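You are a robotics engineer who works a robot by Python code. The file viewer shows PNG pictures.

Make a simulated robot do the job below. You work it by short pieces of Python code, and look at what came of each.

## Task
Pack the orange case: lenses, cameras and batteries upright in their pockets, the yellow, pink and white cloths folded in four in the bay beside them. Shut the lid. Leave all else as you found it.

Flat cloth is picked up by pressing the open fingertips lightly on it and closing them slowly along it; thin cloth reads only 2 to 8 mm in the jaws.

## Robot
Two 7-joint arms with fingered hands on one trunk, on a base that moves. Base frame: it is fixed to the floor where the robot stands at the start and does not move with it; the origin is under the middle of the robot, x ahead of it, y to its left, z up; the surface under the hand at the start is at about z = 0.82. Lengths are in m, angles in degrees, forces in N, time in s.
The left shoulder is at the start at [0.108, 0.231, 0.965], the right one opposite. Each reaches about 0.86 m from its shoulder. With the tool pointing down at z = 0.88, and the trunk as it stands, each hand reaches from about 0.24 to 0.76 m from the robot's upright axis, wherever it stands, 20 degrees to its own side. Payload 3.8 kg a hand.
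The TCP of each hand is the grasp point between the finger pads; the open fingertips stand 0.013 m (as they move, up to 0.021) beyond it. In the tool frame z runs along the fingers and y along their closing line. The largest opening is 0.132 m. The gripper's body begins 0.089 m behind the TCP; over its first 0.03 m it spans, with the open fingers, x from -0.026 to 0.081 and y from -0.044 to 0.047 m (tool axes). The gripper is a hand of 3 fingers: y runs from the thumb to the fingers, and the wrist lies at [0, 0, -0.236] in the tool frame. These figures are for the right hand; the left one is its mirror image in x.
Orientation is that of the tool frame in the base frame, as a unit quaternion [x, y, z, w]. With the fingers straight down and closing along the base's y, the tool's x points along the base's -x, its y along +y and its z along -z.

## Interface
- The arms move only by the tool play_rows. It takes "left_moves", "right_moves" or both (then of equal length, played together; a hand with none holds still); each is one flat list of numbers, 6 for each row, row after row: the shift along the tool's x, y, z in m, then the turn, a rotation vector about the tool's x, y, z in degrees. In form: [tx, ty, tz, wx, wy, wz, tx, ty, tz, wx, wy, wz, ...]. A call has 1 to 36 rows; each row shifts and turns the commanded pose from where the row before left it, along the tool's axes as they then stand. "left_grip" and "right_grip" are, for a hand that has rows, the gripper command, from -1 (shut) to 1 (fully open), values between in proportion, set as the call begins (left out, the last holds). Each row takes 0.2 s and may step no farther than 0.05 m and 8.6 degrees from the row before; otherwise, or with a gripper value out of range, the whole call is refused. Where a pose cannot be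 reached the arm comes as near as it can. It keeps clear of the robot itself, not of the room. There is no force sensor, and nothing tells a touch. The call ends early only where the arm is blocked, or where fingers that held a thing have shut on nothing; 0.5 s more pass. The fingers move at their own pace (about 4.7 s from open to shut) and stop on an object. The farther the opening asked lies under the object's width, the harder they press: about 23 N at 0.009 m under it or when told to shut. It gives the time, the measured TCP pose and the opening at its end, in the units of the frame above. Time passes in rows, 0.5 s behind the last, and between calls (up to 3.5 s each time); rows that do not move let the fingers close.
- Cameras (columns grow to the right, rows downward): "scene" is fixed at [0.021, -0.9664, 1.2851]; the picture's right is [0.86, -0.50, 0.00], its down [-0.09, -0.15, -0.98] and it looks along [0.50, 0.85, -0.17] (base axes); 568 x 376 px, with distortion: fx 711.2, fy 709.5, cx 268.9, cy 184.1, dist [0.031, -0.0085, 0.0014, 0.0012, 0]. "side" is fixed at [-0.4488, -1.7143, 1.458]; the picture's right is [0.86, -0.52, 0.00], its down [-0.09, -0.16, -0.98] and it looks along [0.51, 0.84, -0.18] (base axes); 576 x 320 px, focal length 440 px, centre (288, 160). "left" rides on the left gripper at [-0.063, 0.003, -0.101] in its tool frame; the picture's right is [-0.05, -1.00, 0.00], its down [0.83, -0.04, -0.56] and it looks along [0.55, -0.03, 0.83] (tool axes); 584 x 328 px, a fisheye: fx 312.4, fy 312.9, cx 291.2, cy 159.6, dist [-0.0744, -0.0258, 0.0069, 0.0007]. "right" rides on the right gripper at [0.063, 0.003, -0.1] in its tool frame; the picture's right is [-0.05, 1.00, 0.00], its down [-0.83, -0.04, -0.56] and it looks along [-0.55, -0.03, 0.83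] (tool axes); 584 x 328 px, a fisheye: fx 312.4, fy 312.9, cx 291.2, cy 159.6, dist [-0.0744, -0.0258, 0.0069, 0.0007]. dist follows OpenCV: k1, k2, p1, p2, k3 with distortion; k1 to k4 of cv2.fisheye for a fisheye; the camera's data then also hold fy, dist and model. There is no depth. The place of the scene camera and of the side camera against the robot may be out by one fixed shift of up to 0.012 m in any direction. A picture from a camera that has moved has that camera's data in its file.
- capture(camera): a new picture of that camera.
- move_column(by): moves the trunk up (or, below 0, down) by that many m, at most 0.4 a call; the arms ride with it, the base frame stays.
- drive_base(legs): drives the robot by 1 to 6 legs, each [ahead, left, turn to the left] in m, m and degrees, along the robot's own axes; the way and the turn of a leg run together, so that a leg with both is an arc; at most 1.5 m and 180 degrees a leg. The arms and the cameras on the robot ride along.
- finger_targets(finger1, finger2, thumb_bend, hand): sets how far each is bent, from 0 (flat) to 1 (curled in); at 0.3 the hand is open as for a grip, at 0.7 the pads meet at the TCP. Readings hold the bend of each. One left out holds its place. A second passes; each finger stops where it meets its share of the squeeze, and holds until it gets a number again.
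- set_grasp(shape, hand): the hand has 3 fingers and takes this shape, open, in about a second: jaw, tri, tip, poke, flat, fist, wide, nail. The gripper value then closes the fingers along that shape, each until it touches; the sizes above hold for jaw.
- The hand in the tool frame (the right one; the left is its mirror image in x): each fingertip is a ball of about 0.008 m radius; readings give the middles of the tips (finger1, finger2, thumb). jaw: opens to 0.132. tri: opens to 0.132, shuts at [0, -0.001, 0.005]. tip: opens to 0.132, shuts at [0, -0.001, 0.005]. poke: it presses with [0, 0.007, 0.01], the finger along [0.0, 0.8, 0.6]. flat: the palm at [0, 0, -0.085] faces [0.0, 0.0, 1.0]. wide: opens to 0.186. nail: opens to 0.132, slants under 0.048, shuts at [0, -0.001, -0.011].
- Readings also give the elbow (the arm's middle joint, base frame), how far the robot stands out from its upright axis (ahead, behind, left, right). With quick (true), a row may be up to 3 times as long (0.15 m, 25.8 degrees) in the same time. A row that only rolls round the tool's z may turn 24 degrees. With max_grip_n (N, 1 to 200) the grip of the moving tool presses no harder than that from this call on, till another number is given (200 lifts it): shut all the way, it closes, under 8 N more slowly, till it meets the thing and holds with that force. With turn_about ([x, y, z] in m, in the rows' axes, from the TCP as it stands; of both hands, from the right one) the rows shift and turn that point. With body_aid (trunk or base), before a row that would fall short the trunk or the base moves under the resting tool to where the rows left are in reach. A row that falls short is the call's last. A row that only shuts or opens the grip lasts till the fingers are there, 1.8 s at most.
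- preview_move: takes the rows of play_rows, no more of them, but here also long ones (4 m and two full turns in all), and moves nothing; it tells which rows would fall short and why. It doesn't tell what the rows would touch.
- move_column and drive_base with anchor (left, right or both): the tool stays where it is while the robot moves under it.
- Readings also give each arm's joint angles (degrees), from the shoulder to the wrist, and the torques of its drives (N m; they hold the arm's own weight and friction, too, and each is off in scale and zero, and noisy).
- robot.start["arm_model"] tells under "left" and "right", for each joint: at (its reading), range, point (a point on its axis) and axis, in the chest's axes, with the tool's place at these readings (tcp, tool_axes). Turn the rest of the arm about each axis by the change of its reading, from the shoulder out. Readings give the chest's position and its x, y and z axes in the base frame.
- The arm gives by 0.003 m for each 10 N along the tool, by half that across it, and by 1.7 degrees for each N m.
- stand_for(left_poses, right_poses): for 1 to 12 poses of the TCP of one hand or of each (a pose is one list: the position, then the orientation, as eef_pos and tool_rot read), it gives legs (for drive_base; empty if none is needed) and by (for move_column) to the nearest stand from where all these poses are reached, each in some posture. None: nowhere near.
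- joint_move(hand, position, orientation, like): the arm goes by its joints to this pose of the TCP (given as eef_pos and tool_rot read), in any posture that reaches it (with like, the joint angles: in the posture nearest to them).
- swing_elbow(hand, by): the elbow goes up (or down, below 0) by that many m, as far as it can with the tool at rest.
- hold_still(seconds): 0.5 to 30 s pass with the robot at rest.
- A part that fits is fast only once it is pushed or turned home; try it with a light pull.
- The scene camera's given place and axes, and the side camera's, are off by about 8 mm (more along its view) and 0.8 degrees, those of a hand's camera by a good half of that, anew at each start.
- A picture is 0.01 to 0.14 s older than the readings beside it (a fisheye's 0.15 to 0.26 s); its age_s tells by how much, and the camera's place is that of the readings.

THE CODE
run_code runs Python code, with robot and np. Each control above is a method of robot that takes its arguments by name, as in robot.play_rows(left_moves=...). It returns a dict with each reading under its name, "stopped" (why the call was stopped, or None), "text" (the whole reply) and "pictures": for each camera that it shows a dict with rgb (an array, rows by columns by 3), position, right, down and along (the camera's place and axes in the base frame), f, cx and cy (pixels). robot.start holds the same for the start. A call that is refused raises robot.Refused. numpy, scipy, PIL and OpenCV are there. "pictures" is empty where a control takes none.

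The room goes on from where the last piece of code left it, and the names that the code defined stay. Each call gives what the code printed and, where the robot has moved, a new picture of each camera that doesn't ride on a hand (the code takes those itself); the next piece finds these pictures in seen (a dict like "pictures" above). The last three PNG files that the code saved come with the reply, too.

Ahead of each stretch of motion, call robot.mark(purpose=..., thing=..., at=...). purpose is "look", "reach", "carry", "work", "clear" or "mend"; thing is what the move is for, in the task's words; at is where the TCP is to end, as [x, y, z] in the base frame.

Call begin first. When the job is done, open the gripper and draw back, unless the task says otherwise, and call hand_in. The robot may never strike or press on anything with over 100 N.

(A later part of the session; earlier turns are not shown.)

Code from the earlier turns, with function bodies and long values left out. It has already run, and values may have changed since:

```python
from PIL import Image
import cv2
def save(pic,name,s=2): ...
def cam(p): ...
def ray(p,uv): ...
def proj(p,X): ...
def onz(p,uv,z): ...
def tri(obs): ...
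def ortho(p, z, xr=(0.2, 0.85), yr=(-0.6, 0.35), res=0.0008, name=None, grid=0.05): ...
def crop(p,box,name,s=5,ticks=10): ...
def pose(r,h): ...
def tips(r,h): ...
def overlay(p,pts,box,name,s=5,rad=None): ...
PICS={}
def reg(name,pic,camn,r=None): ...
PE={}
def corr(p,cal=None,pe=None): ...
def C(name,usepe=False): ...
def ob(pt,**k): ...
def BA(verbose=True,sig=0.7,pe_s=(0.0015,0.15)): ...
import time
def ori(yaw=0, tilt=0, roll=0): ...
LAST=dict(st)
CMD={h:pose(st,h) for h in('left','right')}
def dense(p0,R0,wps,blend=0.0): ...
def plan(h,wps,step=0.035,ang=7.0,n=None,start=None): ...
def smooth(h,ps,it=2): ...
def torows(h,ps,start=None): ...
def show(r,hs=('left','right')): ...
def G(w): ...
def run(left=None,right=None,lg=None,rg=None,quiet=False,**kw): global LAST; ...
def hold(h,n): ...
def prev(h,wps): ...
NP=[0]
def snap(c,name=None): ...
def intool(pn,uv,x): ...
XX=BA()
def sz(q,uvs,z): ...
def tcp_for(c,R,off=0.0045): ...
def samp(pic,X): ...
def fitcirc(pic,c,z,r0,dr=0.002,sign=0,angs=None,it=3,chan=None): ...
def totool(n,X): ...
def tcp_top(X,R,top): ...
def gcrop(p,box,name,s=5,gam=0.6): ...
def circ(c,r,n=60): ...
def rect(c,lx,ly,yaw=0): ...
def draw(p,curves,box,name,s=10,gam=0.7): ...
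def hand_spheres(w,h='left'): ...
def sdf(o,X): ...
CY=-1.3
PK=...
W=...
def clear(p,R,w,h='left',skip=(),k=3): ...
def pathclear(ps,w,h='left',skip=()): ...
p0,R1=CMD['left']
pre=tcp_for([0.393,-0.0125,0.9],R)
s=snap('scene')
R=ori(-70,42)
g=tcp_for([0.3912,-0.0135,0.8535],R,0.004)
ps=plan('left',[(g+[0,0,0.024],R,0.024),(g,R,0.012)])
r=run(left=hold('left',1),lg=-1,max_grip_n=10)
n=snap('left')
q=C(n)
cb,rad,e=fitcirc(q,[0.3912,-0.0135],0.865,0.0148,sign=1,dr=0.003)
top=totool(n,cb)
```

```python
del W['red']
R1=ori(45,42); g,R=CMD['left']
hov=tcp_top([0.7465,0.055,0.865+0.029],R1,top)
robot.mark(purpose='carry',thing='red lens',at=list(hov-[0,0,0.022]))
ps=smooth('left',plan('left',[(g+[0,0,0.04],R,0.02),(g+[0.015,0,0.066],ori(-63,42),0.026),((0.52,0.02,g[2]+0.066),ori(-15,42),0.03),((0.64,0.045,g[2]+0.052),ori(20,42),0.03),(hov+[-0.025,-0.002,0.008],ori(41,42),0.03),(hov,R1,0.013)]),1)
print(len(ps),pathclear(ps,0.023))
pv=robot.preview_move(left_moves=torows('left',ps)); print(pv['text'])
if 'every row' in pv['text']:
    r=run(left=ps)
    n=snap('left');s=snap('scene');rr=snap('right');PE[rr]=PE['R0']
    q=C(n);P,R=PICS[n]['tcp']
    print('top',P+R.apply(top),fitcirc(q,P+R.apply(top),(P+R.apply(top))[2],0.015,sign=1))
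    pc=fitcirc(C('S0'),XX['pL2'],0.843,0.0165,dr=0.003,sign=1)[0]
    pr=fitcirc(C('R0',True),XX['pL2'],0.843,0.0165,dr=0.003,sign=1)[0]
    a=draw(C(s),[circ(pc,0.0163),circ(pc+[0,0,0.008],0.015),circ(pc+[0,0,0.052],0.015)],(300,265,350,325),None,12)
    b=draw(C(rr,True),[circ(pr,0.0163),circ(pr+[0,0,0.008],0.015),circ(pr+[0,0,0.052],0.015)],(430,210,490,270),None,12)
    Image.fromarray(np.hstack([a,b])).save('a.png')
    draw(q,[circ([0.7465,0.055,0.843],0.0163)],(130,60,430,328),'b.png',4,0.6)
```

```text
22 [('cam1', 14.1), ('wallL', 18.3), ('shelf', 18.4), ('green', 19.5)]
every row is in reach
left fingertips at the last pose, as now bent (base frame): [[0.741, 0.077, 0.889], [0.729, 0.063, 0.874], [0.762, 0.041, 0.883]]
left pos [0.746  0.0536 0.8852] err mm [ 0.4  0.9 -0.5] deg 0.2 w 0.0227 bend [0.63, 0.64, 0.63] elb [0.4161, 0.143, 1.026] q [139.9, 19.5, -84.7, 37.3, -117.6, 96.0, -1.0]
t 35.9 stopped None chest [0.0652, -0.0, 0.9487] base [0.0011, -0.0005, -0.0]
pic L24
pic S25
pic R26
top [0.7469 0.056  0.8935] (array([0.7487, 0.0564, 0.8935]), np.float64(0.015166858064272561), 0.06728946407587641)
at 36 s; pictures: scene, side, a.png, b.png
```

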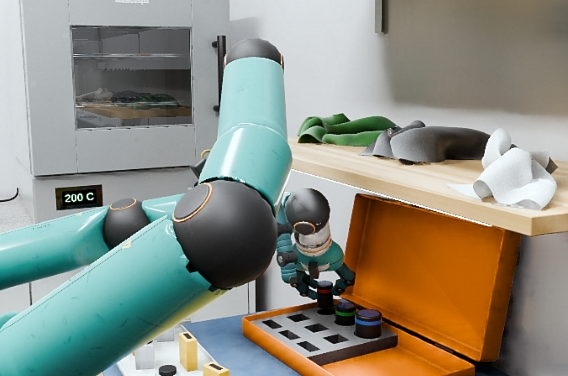

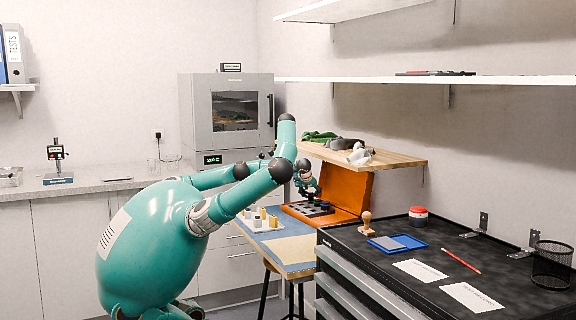

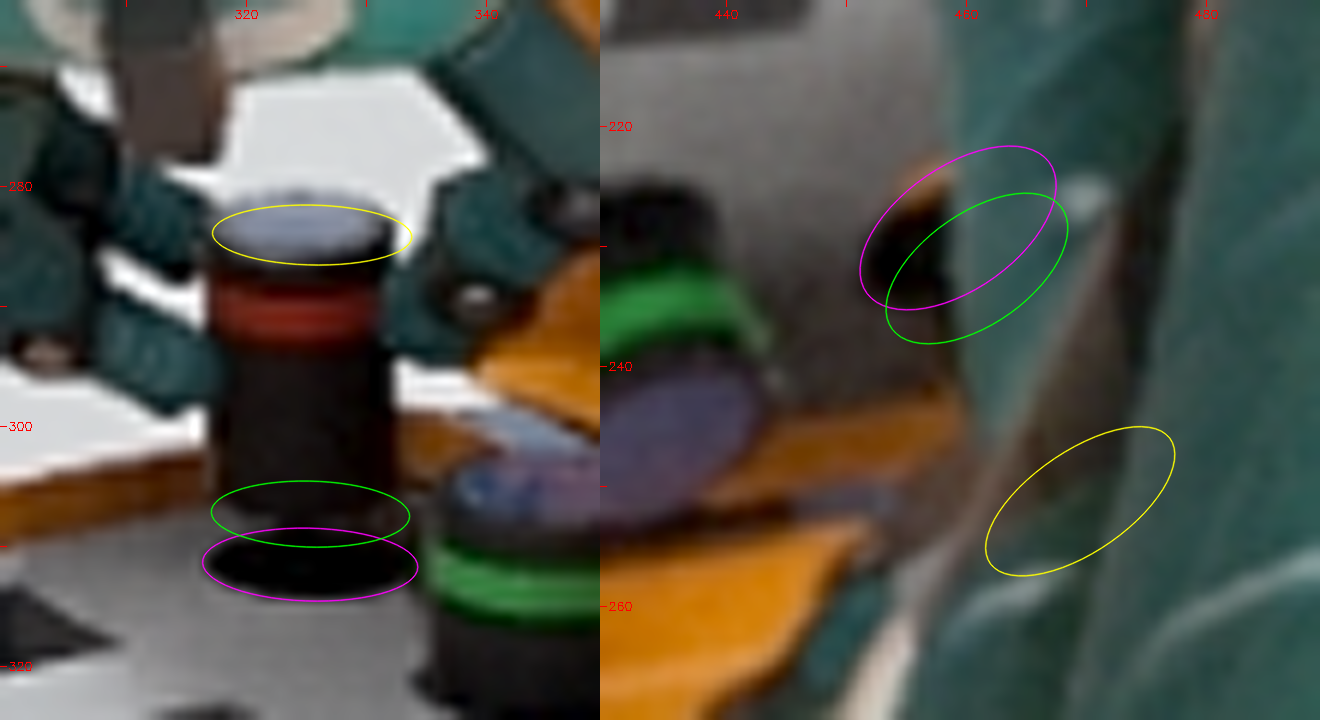

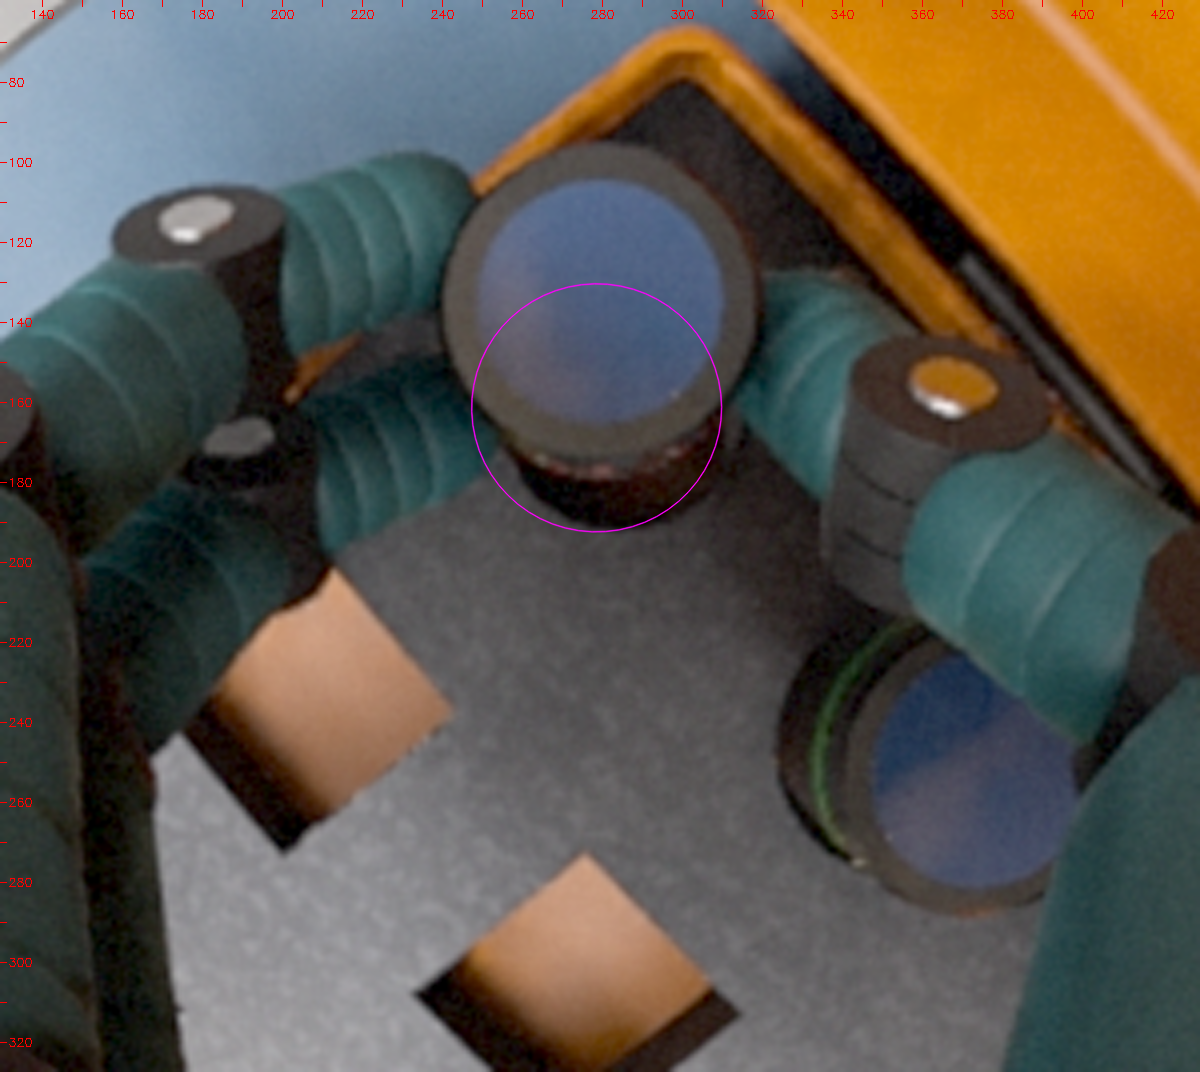

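```python
q=C('L16')
print('L16 C1',onz(q,[(301.3,237),(381.3,245),(336.5,281)],0.843),'C2',onz(q,[(263.5,264.5),(218,295.3),(299,308)],0.843),'C0',onz(q,[(420.5,140)],0.843))
print('L2',fitcirc(q,onz(q,[(194,218)],0.843)[0],0.843,0.0163,angs=np.arange(110,270,3),sign=1))
q=C('L24')
print('L24 C2',onz(q,[(243,238),(200.2,273.5),(213,200)],0.843),'C1',onz(q,[(275.6,272),(232.5,308),(315,313)],0.843))
print('L2',fitcirc(q,[0.748,0.054],0.843,0.0163,angs=np.arange(180,280,3),sign=1))
P,R=PICS['L24']['tcp'];X=P+R.apply(top)
print('glass',fitcirc(q,X,X[2]+0.001,0.0115,sign=-1,chan=[-1,0,1]))
print('glass at grasp',totool('L23',fitcirc(C('L23'),cb,0.866,0.0115,sign=-1,chan=[-1,0,1])[0]),totool('L24',fitcirc(q,X,X[2]+0.001,0.0115,sign=-1,chan=[-1,0,1])[0]))
a=gcrop(PICS['L23'],(225,85,335,205),None,6,0.6);b=gcrop(PICS['L24'],(225,85,335,205),None,6,0.4)
Image.fromarray(np.hstack([a,b])).save('a.png')
```

```text
L16 C1 [[ 0.7046  0.0134  0.843 ]
 [ 0.6728 -0.0177  0.843 ]
 [ 0.6732  0.0137  0.843 ]] C2 [[0.705  0.0383 0.843 ]
 [0.7054 0.07   0.843 ]
 [0.6734 0.039  0.843 ]] C0 [[ 0.7032 -0.0749  0.843 ]]
L2 (array([0.7473, 0.0536, 0.843 ]), np.float64(0.01579458571036152), 0.08901549790531899)
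L24 C2 [[0.7057 0.0377 0.843 ]
 [0.6741 0.0385 0.843 ]
 [0.7071 0.0629 0.843 ]] C1 [[ 0.7059  0.013   0.843 ]
 [ 0.6737  0.0128  0.843 ]
 [ 0.7049 -0.0192  0.843 ]]
L2 (array([0.7491, 0.0531, 0.843 ]), np.float64(0.016543223868022136), 0.09249363422569705)
glass (array([0.7486, 0.0563, 0.8945]), np.float64(0.011088027275878204), 0.056499293212689816)
glass at grasp [-0.008   0.001  -0.0054] [-0.009   0.0001 -0.0044]
at 36 s; pictures: a.png
```

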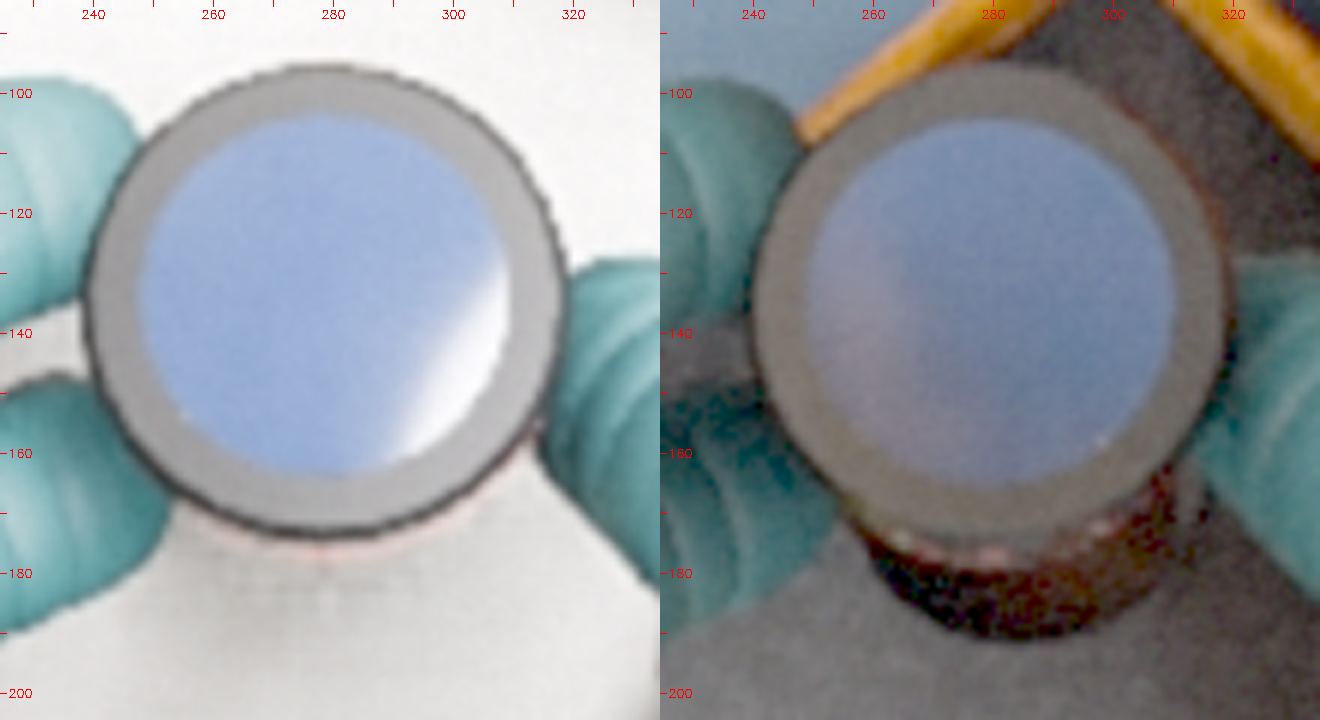

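```python
p0,R1=CMD['left']
r=run(left=plan('left',[(p0+[-0.0008,-0.0028,-0.007],R1)],n=2))
n=snap('left');s=snap('scene')
q=C(n);P,R=PICS[n]['tcp'];X=P+R.apply(top)
print('glass',fitcirc(q,X,X[2]+0.001,0.0113,sign=-1,chan=[-1,0,1]))
print('L2',fitcirc(q,[0.7485,0.053],0.843,0.0163,angs=np.arange(190,270,3),sign=1))
draw(C(s),[circ(pc,0.0163),circ(pc+[0,0,0.003],0.015),circ(pc+[0,0,0.047],0.015)],(300,265,350,325),'a.png',12,0.5)
draw(q,[circ([0.7485,0.053,0.843],0.0163),rect([0.69,0.0538,0.843],0.032,0.032,CY),rect([0.6895,-0.0032,0.843],0.032,0.032,CY)],(130,60,430,328),'b.png',4,0.5)
```

```text
left pos [0.7446 0.0506 0.8785] err mm [-0.2  0.7 -0.2] deg 0.2 w 0.023 bend [0.63, 0.64, 0.63] elb [0.4157, 0.1429, 1.0231] q [139.4, 19.5, -84.9, 38.4, -117.8, 96.0, 0.1]
t 36.6 stopped None chest [0.0652, -0.0001, 0.9487] base [0.0011, -0.0005, -0.0]
pic L27
pic S28
glass (array([0.7473, 0.0533, 0.8878]), np.float64(0.011099748577750005), 0.07055482729107306)
L2 (array([0.7457, 0.0499, 0.843 ]), np.float64(0.014531233647607448), 0.08818628852335064)
at 37 s; pictures: scene, side, a.png, b.png
```

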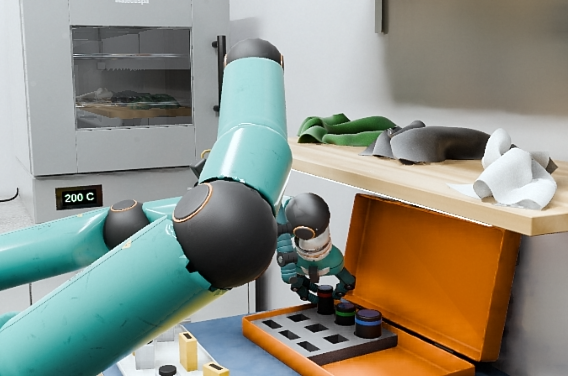

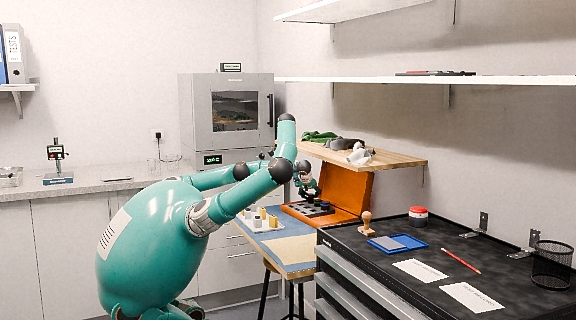

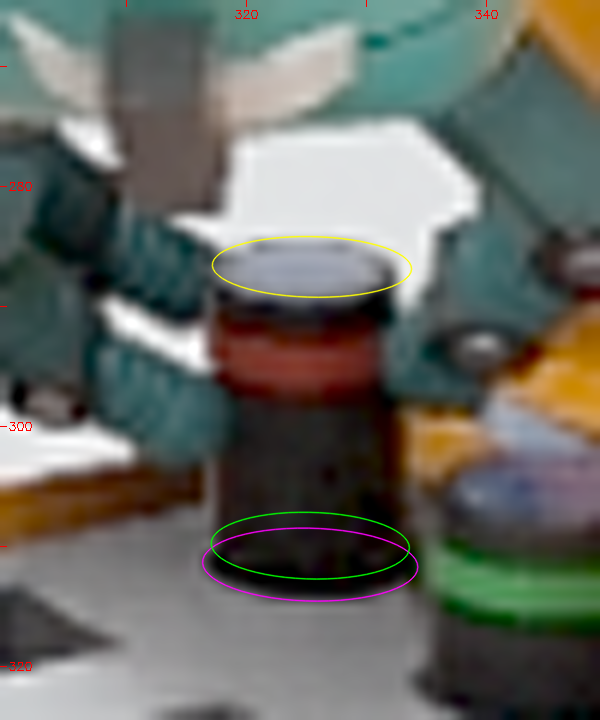

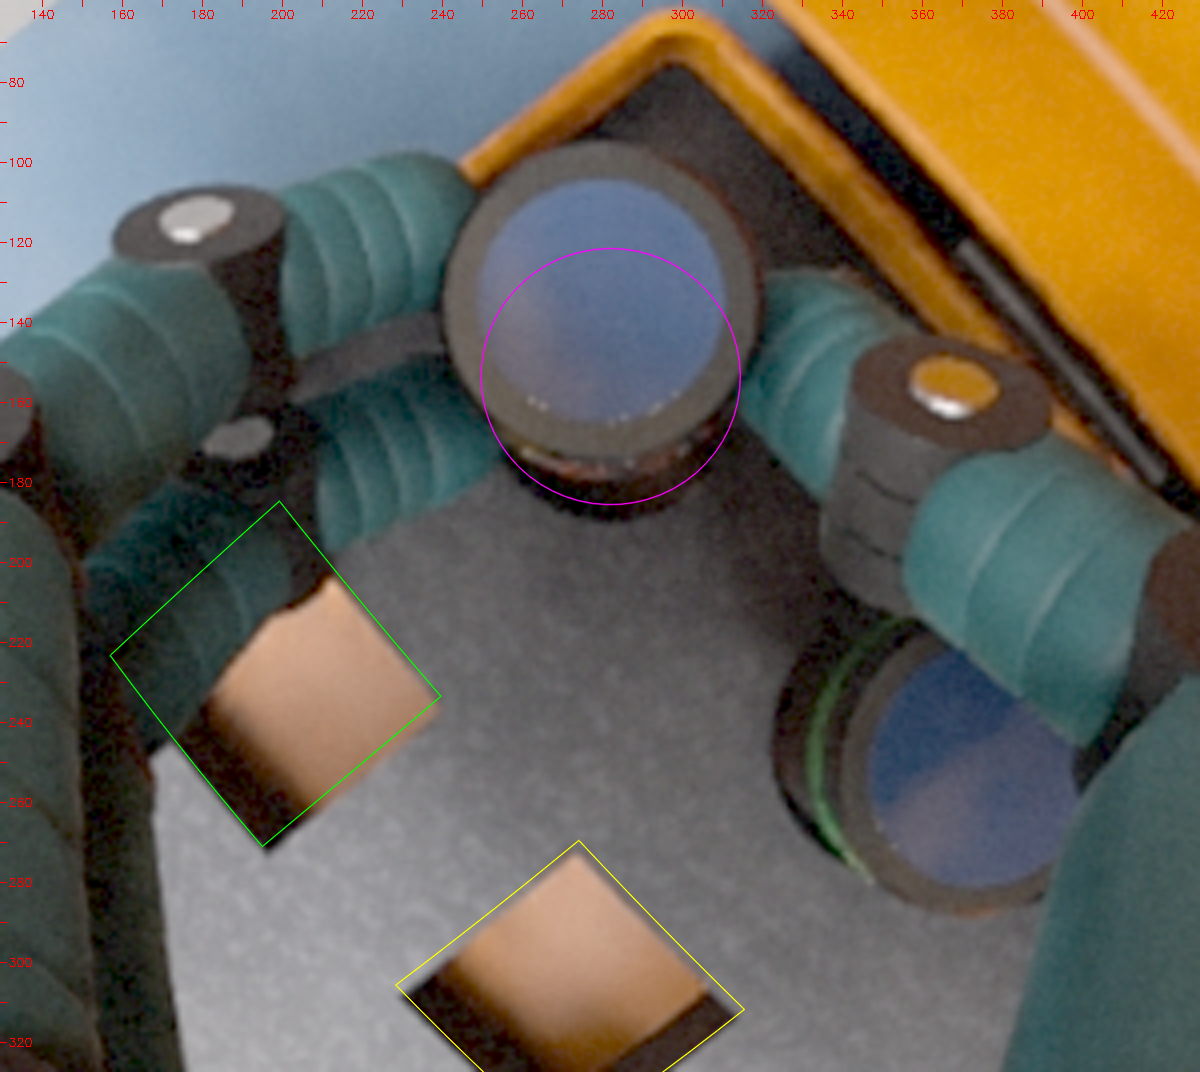

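```python
p0,R1=CMD['left']
r=run(left=plan('left',[(p0+[-0.0002,-0.0009,-0.002],R1,0.004),(p0+[-0.0002,-0.0009,-0.0155],R1,0.0045)]))
n=snap('left');s=snap('scene')
q=C(n);P,R=PICS[n]['tcp'];X=P+R.apply(top)
print('glass',fitcirc(q,X,X[2]+0.001,0.0113,sign=-1,chan=[-1,0,1]))
a=draw(C(s),[circ(pc,0.0163),circ(pc+[0,0,0.0315],0.015)],(300,265,350,325),None,12,0.5)
b=gcrop(PICS[n],(225,85,335,205),None,6,0.4)
Image.fromarray(np.hstack([a,b])).save('a.png')
```

```text
left pos [0.7448 0.0498 0.8629] err mm [ 0.2  0.8 -0.3] deg 0.2 w 0.023 bend [0.63, 0.64, 0.63] elb [0.4179, 0.1431, 1.0151] q [138.1, 19.0, -85.3, 38.5, -118.0, 95.4, 0.8]
t 37.9 stopped None chest [0.0651, -0.0001, 0.9487] base [0.0011, -0.0005, -0.0]
pic L29
pic S30
glass (array([0.7476, 0.0522, 0.8722]), np.float64(0.011116305303834052), 0.06188749447193234)
at 38 s; pictures: scene, side, a.png
```

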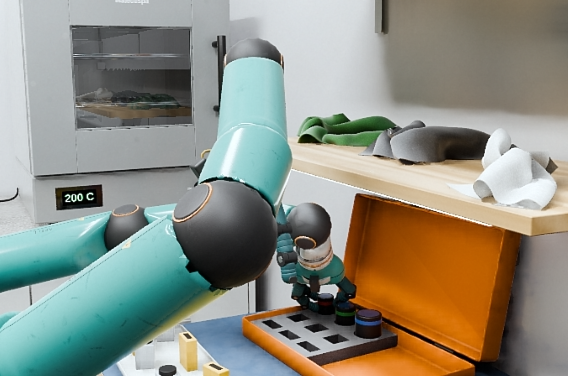

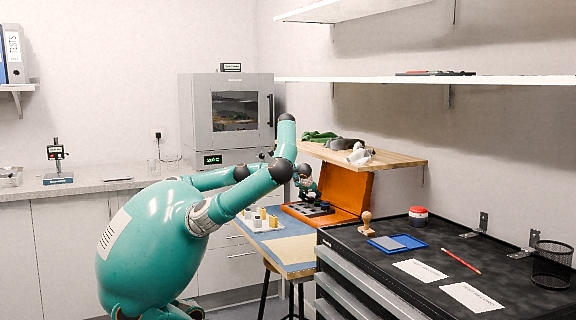

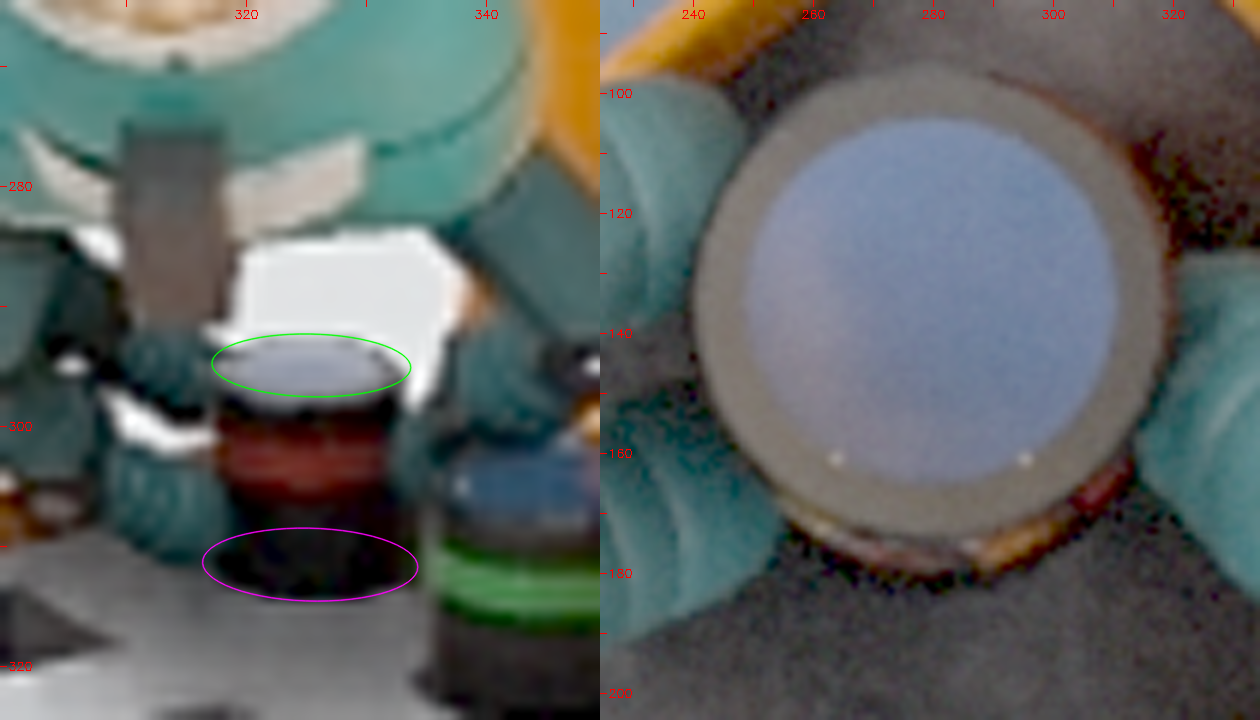

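```python
W['red']=dict(c=PK['L2'],r=0.015,z=(0.823,0.867))
q=C('L15')
for nm,c in [('L15',(0.4,0.052)),('L15',(0.4705,0.141)),('L23',(0.4,0.052)),('L23',(0.385,-0.0766))]: print(nm,fitcirc(C(nm),c,0.867,0.0125,sign=1,dr=0.004))
ims=[]
for nm,c in [('L15',(0.4,0.052)),('L15',(0.4705,0.141)),('L21',(0.4,0.052)),('L21',(0.385,-0.0766))]:
    im=ortho(C(nm),0.86,xr=(c[0]-0.03,c[0]+0.03),yr=(c[1]-0.03,c[1]+0.03),res=0.00015,grid=0.01)
    ims.append((255*(im/255.)**2.5).astype(np.uint8)[:399,:399])
Image.fromarray(np.hstack(ims)).save('a.png')
W['cam0']['yaw']=-7
def gz(t): return 0.8565-0.012*np.sin(np.radians(t))
def pz(t): return 0.843+0.001+0.008+0.012*np.sin(np.radians(t))
for t in (33,42):
    for k in ('cam0','cam1','cam2'):
        o=W[k]; print(t,k,[(o['yaw']+a,clear(tcp_for([*o['c'],gz(t)],ori(o['yaw']+a,t)),ori(o['yaw']+a,t),0.038,skip=[k],k=1)[0]) for a in (-90,0,90)])
    for k in ('C0','C1','C2'):
        W2={kk:dict(c=PK[kk],s=(0.029,0.029),yaw=CY,z=(0.823,0.865)) for kk in ('C0','C1','C2') if kk<k}; W.update(W2)
        print(t,k,[(a,clear(tcp_for([*PK[k],pz(t)],ori(CY+a,t)),ori(CY+a,t),0.034,skip=['foam'],k=2),clear(tcp_for([*PK[k],gz(t)+0.028],ori(CY+a,t)),ori(CY+a,t),0.029,skip=['foam'],k=1)) for a in (-90,0)])
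        for kk in W2: del W[kk]
```

```text
L15 (array([0.399 , 0.0515, 0.867 ]), np.float64(0.012517848279329663), 0.06459294109522132)
L15 (array([0.47 , 0.14 , 0.867]), np.float64(0.012528091603245872), 0.12780751278892483)
L23 (array([0.3992, 0.0515, 0.867 ]), np.float64(0.012572438772239194), 0.14116336742074098)
L23 (array([ 0.3841, -0.0723,  0.867 ]), np.float64(0.01176473335253599), 0.04636629148747076)
33 cam0 [(-97, ('bat1', 6.7)), (-7, ('table', 17.0)), (83, ('bat1', -3.1))]
33 cam1 [(-120, ('bat2', 1.5)), (-30, ('bat3', -12.8)), (60, ('bat2', 10.1))]
33 cam2 [(-114, ('table', 17.0)), (-24, ('bat3', 9.7)), (66, ('bat3', -10.4))]
33 C0 [(-90, [('blue', -8.7), ('green', 5.2)], [('blue', 5.4)]), (0, [('table', 25.6), ('blue', 28.5)], [('shelf', 18.6)])]
33 C1 [(-90, [('green', -2.4), ('red', 12.6)], [('green', 7.9)]), (0, [('C0', 4.9), ('table', 25.6)], [('C0', 17.0)])]
33 C2 [(-90, [('red', 3.6), ('wallL', 5.1)], [('shelf', 8.3)]), (0, [('wallL', -6.8), ('C1', 4.7)], [('wallL', 8.6)])]
42 cam0 [(-97, ('bat1', 8.8)), (-7, ('table', 14.1)), (83, ('bat1', -4.8))]
42 cam1 [(-120, ('bat2', -0.7)), (-30, ('bat3', -11.6)), (60, ('bat2', 9.9))]
42 cam2 [(-114, ('table', 14.1)), (-24, ('bat3', 1.9)), (66, ('bat3', -12.9))]
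42 C0 [(-90, [('blue', -7.2), ('green', 0.3)], [('blue', 5.0)]), (0, [('table', 25.6), ('blue', 29.4)], [('blue', 28.4)])]
42 C1 [(-90, [('green', -1.0), ('red', 8.0)], [('green', 6.5)]), (0, [('C0', 4.7), ('table', 25.6)], [('C0', 16.0)])]
42 C2 [(-90, [('wallL', 3.4), ('red', 4.5)], [('red', 10.5)]), (0, [('wallL', -6.8), ('C1', 4.6)], [('wallL', 6.0)])]
at 38 s; pictures: a.png
```

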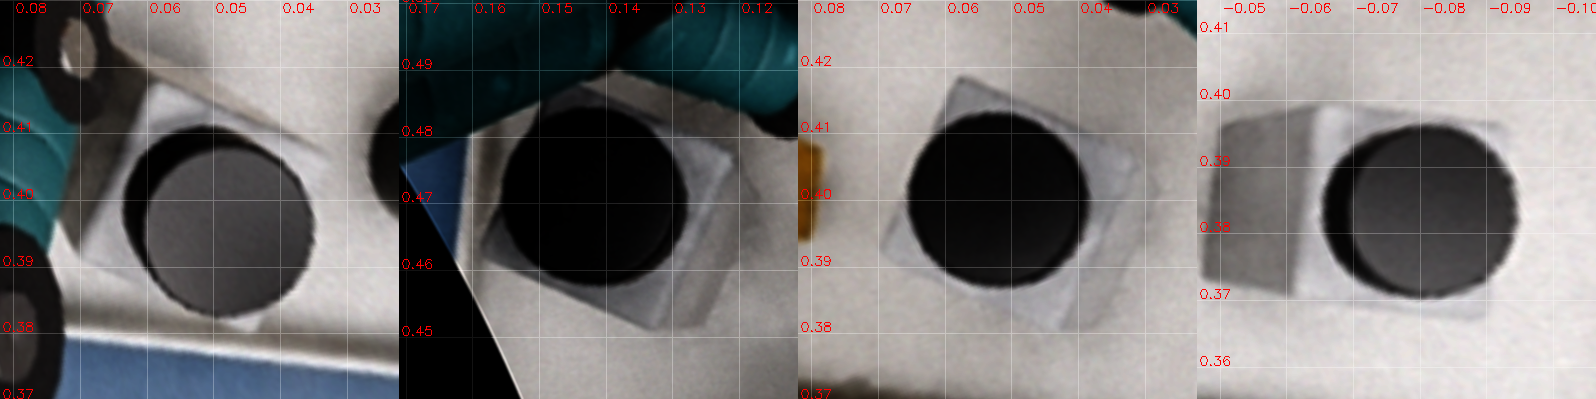

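```python
W['cam1']['yaw']=-25;W['cam2']['yaw']=-23;W['cam0']['yaw']=-6.5;W['cam1']['c']=(0.3995,0.0515)
p0,R1=CMD['left']
R=ori(-6.5,33); pre=tcp_for([0.385,-0.0766,0.895],R)
robot.mark(purpose='clear',thing='red lens',at=list(p0+[-0.02,-0.012,0.03]))
r=run(left=plan('left',[(p0+[0,0,-0.002],R1)])+hold('left',0),quiet=True)
r=run(left=hold('left',2),lg=G(0.036),quiet=True); print(r['left_grip_width'])
ps=smooth('left',plan('left',[(p0+[-0.004,-0.004,0.018],R1,0.02),(p0+[-0.03,-0.015,0.037],ori(41,42),0.025),((0.62,0.01,0.915),ori(22,40),0.04),((0.43,-0.065,0.915),ori(-3,34),0.04),(pre,R,0.025)]),1)
print(pathclear(ps,0.04,skip=['red']))
pv=robot.preview_move(left_moves=torows('left',ps+[(pre-[0,0,0.045],R)])); print(pv['text'])
if 'every row' in pv['text']:
    robot.mark(purpose='reach',thing='camera',at=list(pre-[0,0,0.045]))
    r=run(left=ps[:3],quiet=True)
    r=run(left=ps[3:],lg=G(0.044))
    n=snap('left');s=snap('scene')
    save(PICS[n],'a.png',2)
    q=C(n)
    cb=fitcirc(q,[0.385,-0.0766],0.867,0.0125,sign=1,dr=0.004);print(cb);c=cb[0]
    im=ortho(q,0.86,xr=(c[0]-0.03,c[0]+0.03),yr=(c[1]-0.03,c[1]+0.03),res=0.0001,grid=0.01); Image.fromarray((255*(im/255.)**2.5).astype(np.uint8)).save('c.png')
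    crop(PICS[s],(300,280,400,345),'b.png',8)
```

```text
0.039
[('green', 2.9), ('foam', 8.4), ('wallL', 11.4), ('shelf', 13.6)]
every row is in reach
left fingertips at the last pose, as now bent (base frame): [[0.399, -0.051, 0.856], [0.379, -0.048, 0.843], [0.382, -0.103, 0.851]]
left pos [ 0.3822 -0.0756  0.8989] err mm [-0.4  0.7  0.1] deg 0.1 w 0.0445 bend [0.57, 0.57, 0.56] elb [0.4011, 0.2008, 1.1011] q [149.5, 31.7, -69.0, 122.0, -92.2, 101.6, 25.6]
t 43.6 stopped None chest [0.0651, -0.0002, 0.9486] base [0.0011, -0.0005, -0.0]
pic L31
pic S32
(array([ 0.3838, -0.0763,  0.867 ]), np.float64(0.010743823132202176), 0.23385361224404622)
at 44 s; pictures: scene, side, a.png, c.png, b.png
```

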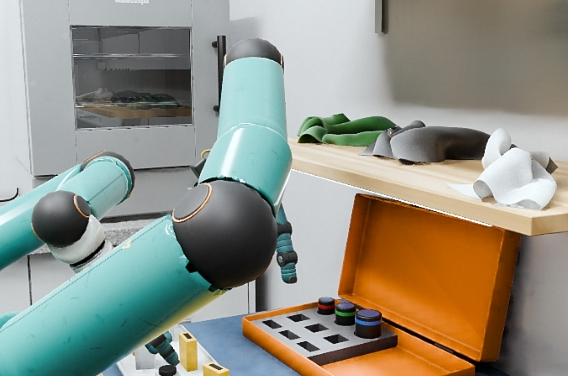

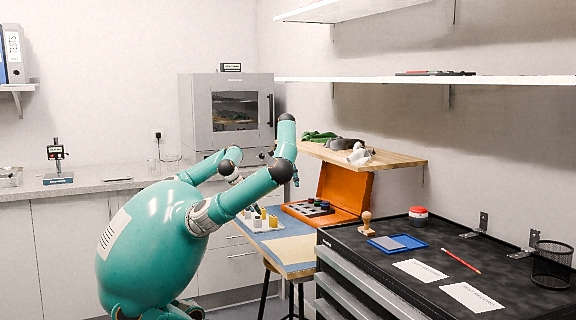

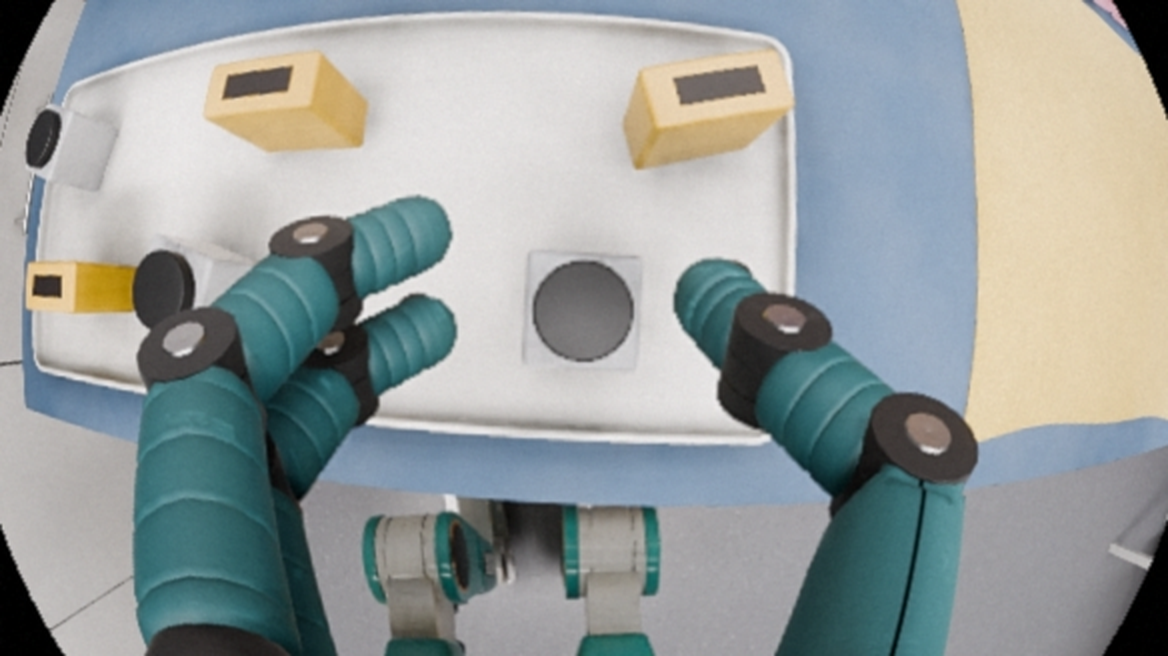

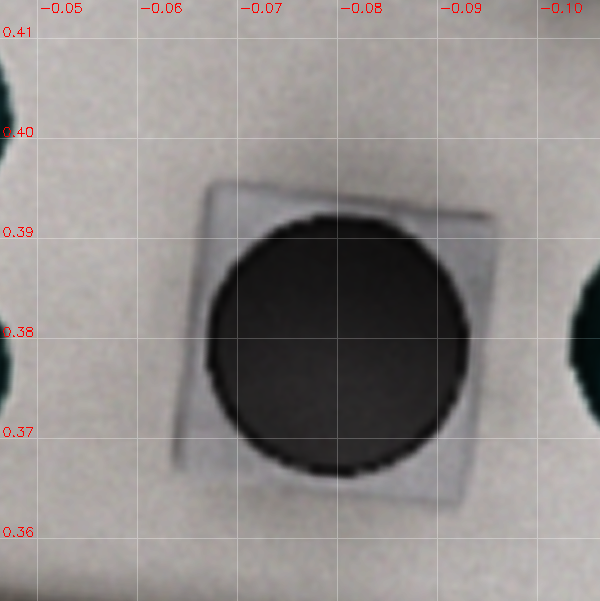

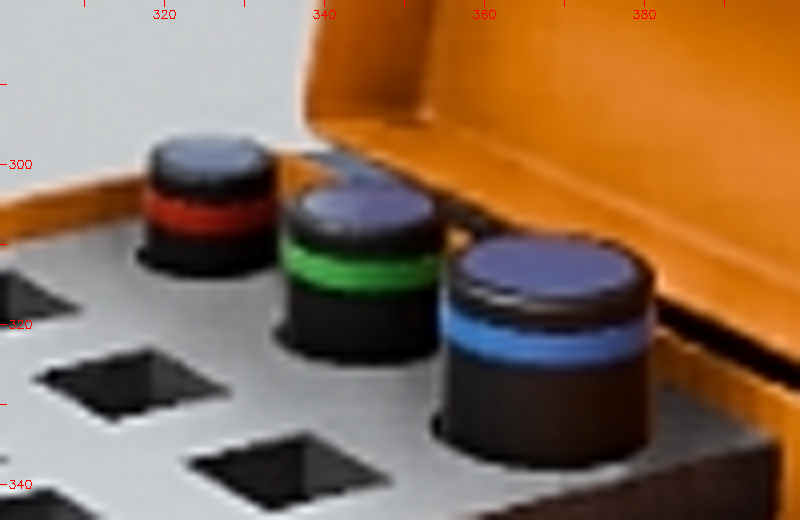

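```python
c=fitcirc(C('L31'),[0.3793,-0.080],0.867,0.0125,sign=1,dr=0.002);print(c);c=c[0]
R=ori(-7,33); g=tcp_for([c[0]+0.0004,c[1]-0.0005,0.8495],R,0.004)
r=run(left=plan('left',[(g+[0,0,0.024],R,0.024),(g,R,0.012)]),lg=G(0.039),quiet=True)
r=run(left=hold('left',1),lg=-1,max_grip_n=10)
n=snap('left');q=C(n)
cb,rad,e=fitcirc(q,c,0.867,0.0125,sign=1,dr=0.002); print(cb,rad,e)
top=totool(n,cb); print(top,r['left_fingertips'])
def oz(n,c,z,name=None,gam=2.5,half=0.03,curves=(),res=0.0001):
    xr=(c[0]-half,c[0]+half);yr=(c[1]-half,c[1]+half)
    im=ortho(C(n),z,xr=xr,yr=yr,res=res,grid=0); im=np.ascontiguousarray((255*(im/255.)**gam).astype(np.uint8))
    cols=[(255,0,255),(0,255,0),(255,255,0),(0,255,255),(255,0,0)]
    for i,X in enumerate(curves):
        uv=np.c_[(yr[1]-X[:,1])/res,(xr[1]-X[:,0])/res]
        cv2.polylines(im,[np.round(uv*16).astype(np.int32)],False,cols[i%5],1,cv2.LINE_AA,4)
    if name: Image.fromarray(im).save(name)
    return im
oz(n,cb,0.86,'a.png',curves=[rect(cb,0.029,0.029,-7)]); save(PICS[n],'b.png',2)
```

```text
(array([ 0.3792, -0.0798,  0.867 ]), np.float64(0.012430328304096667), 0.06973556048287757)
left pos [ 0.3778 -0.0791  0.8533] err mm [0.3 1.  0.4] deg 0.1 w 0.0265 bend [0.61, 0.62, 0.63] elb [0.4101, 0.1891, 1.078] q [145.9, 29.1, -73.2, 125.1, -97.6, 99.8, 29.8]
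t 45.8 stopped None chest [0.0651, -0.0001, 0.9486] base [0.0011, -0.0005, -0.0]
pic L33
[ 0.3812 -0.0791  0.867 ] 0.012853192254714773 0.1221471322856506
[-0.0103  0.0004 -0.0097] [[-0.0121, 0.0218, 0.005], [0.0121, 0.0222, 0.0055], [-0.0005, -0.0201, 0.0033]]
at 46 s; pictures: scene, side, a.png, b.png
```

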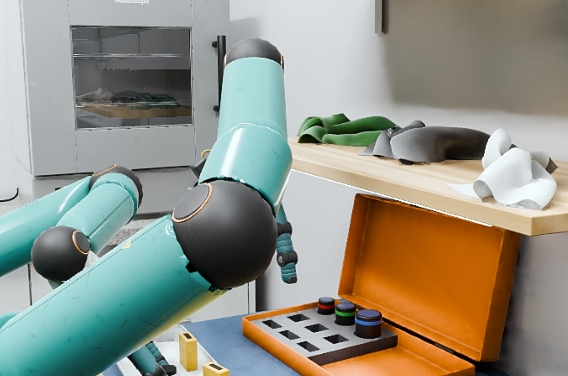

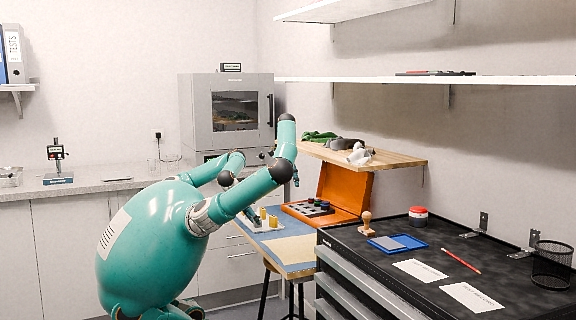

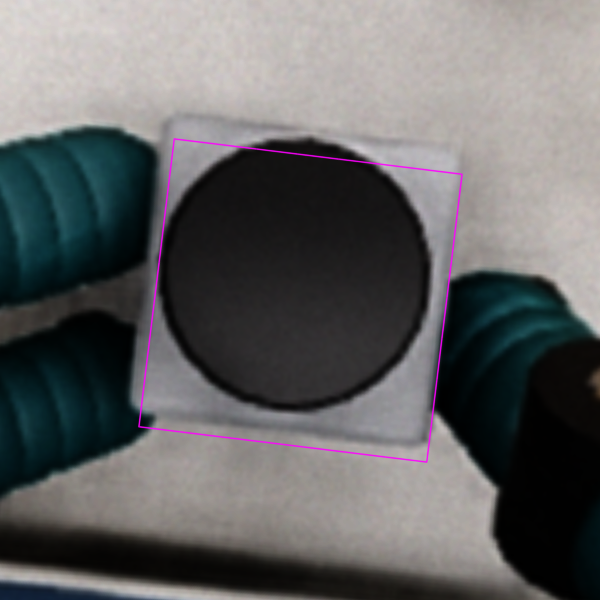

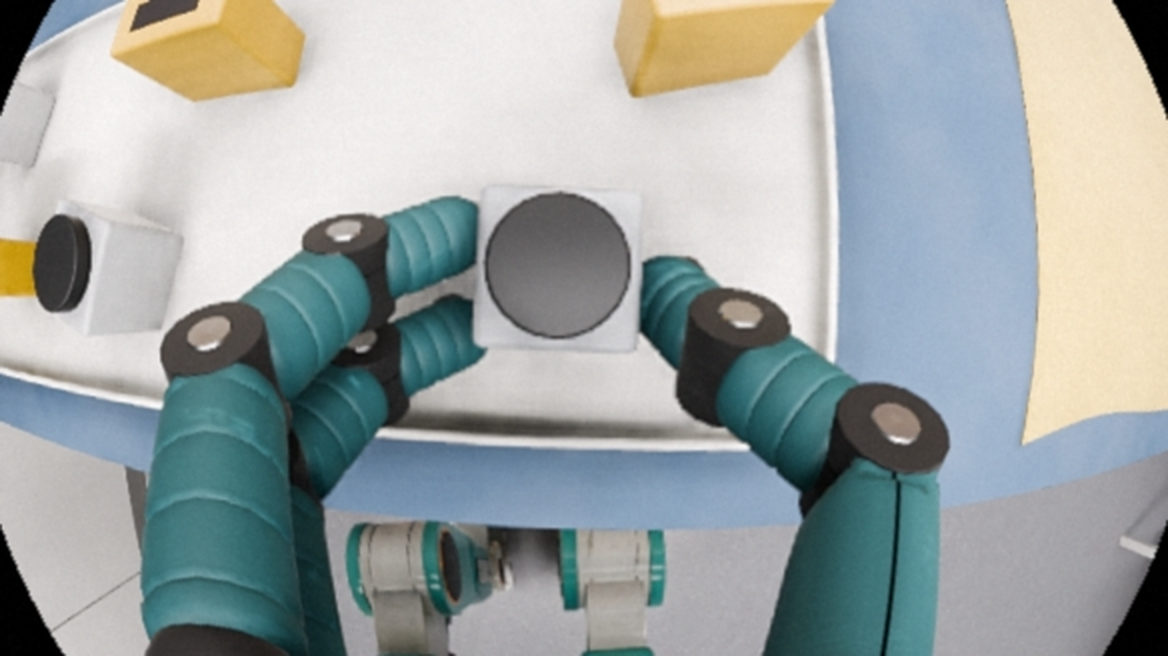

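```python
a=ortho(C('L31'),0.822,xr=(0.33,0.47),yr=(-0.16,0.0),res=0.00025,grid=0.02)
b=ortho(C('L33'),0.822,xr=(0.33,0.47),yr=(-0.16,0.0),res=0.00025,grid=0.02)
Image.fromarray(np.hstack([a,b])).save('a.png')
for k in ('L31','L33'):
    P,R=PICS[k]['tcp']; o,Rc_=cam(PICS[k]); print(R.inv().apply(o-P),R.inv().apply(Rc_).round(4))
print(fitcirc(C('L33'),[0.3835,-0.0787],0.867,0.0128,sign=1,dr=0.002))
```

```text
[-0.0626  0.0043 -0.099 ] [[-0.0522 -0.9986 -0.    ]
 [ 0.8297 -0.0434 -0.5564]
 [ 0.5557 -0.029   0.8309]]
[-0.0626  0.0041 -0.0991] [[-0.0523 -0.9986 -0.0002]
 [ 0.8302 -0.0435 -0.5557]
 [ 0.555  -0.0293  0.8314]]
(array([ 0.3832, -0.0786,  0.867 ]), np.float64(0.012709487627722263), 0.0026623703479140472)
at 46 s; pictures: a.png
```

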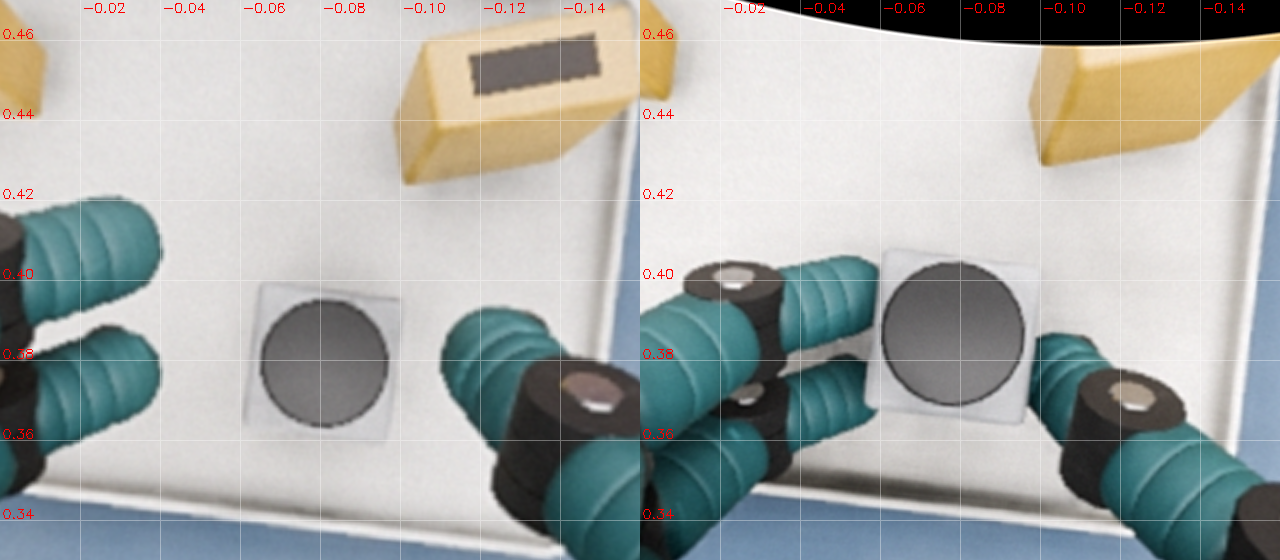

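```python
_lastsnap=[None]
def snap(c,name=None):
    if _lastsnap[0]!=LAST['t']:
        time.sleep(0.45); _lastsnap[0]=LAST['t']
    r=robot.capture(camera=c); p=r['pictures'][c]
    NP[0]+=1; name=name or '%s%d'%({'left':'L','right':'R','scene':'S','side':'D'}[c],NP[0])
    reg(name,p,c,LAST); PICS[name]['r']=LAST
    print('pic',name); return name
n=snap('left')
cb=fitcirc(C(n),[0.3835,-0.0787],0.868,0.0126,sign=1,dr=0.002);print(cb);cb=cb[0]
top=totool(n,cb)
del W['cam0']
g,R=CMD['left']; R1=ori(CY,33)
hov=tcp_top([0.6865,-0.061,0.868+0.028],R1,top)
robot.mark(purpose='carry',thing='camera',at=list(hov-[0,0,0.018]))
ps=smooth('left',plan('left',[(g+[0,0.002,0.04],R,0.02),(g+[0.02,0.01,0.062],R,0.026),((0.58,-0.062,g[2]+0.052),ori(-3,33),0.035),(hov+[-0.028,0,0.008],R1,0.03),(hov,R1,0.013)]),1)
print(len(ps),pathclear(ps,0.027))
r=run(left=ps)
n=snap('left');s=snap('scene');rr=snap('right');PE[rr]=PE['R0']
P,R=PICS[n]['tcp'];X=P+R.apply(top);print(X)
print('cap',fitcirc(C(n),X,X[2],0.0126,sign=1))
oz(n,X,0.843,'a.png',gam=0.7,half=0.09,res=0.0002,curves=[rect([*(np.array(PK[k])+[-0.0025,0.002]),0.843],*( (0.032,0.032) if k[0]=='C' else (0.021,0.043)),CY) for k in ('C0','C1','B0','B1')])
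def box(c,lx,ly,yaw,z0,z1): return [rect([c[0],c[1],z0],lx,ly,yaw),rect([c[0],c[1],z1],lx,ly,yaw)]
a=draw(C(s),[rect([*PK['C0'],0.843],0.032,0.032,CY)]+box(PK['C0'],0.029,0.029,CY,0.85,0.888),(310,290,365,350),None,12)
b=draw(C(rr,True),[rect([*PK['C0'],0.843],0.032,0.032,CY)]+box(PK['C0'],0.029,0.029,CY,0.85,0.888),(380,190,440,250),None,12)
Image.fromarray(np.hstack([a,b])).save('b.png')
```

```text
pic L34
(array([ 0.3831, -0.0786,  0.868 ]), np.float64(0.012593400530058778), 0.0037484473002857947)
17 [('foam', 19.6), ('shelf', 22.1), ('wallF', 25.4), ('table', 29.5)]
left pos [ 0.6821 -0.061   0.8807] err mm [ 0.8  1.  -0.6] deg 0.0 w 0.0262 bend [0.62, 0.62, 0.63] elb [0.425, 0.2093, 1.0379] q [138.5, 31.3, -76.9, 70.0, -107.8, 84.3, -21.7]
t 49.6 stopped None chest [0.0652, -0.0001, 0.9488] base [0.0011, -0.0005, -0.0]
pic L35
pic S36
pic R37
[ 0.6873 -0.06    0.8954]
cap (array([ 0.6873, -0.0597,  0.8954]), np.float64(0.012635564330741976), 0.004017342291997773)
at 50 s; pictures: scene, side, a.png, b.png
```

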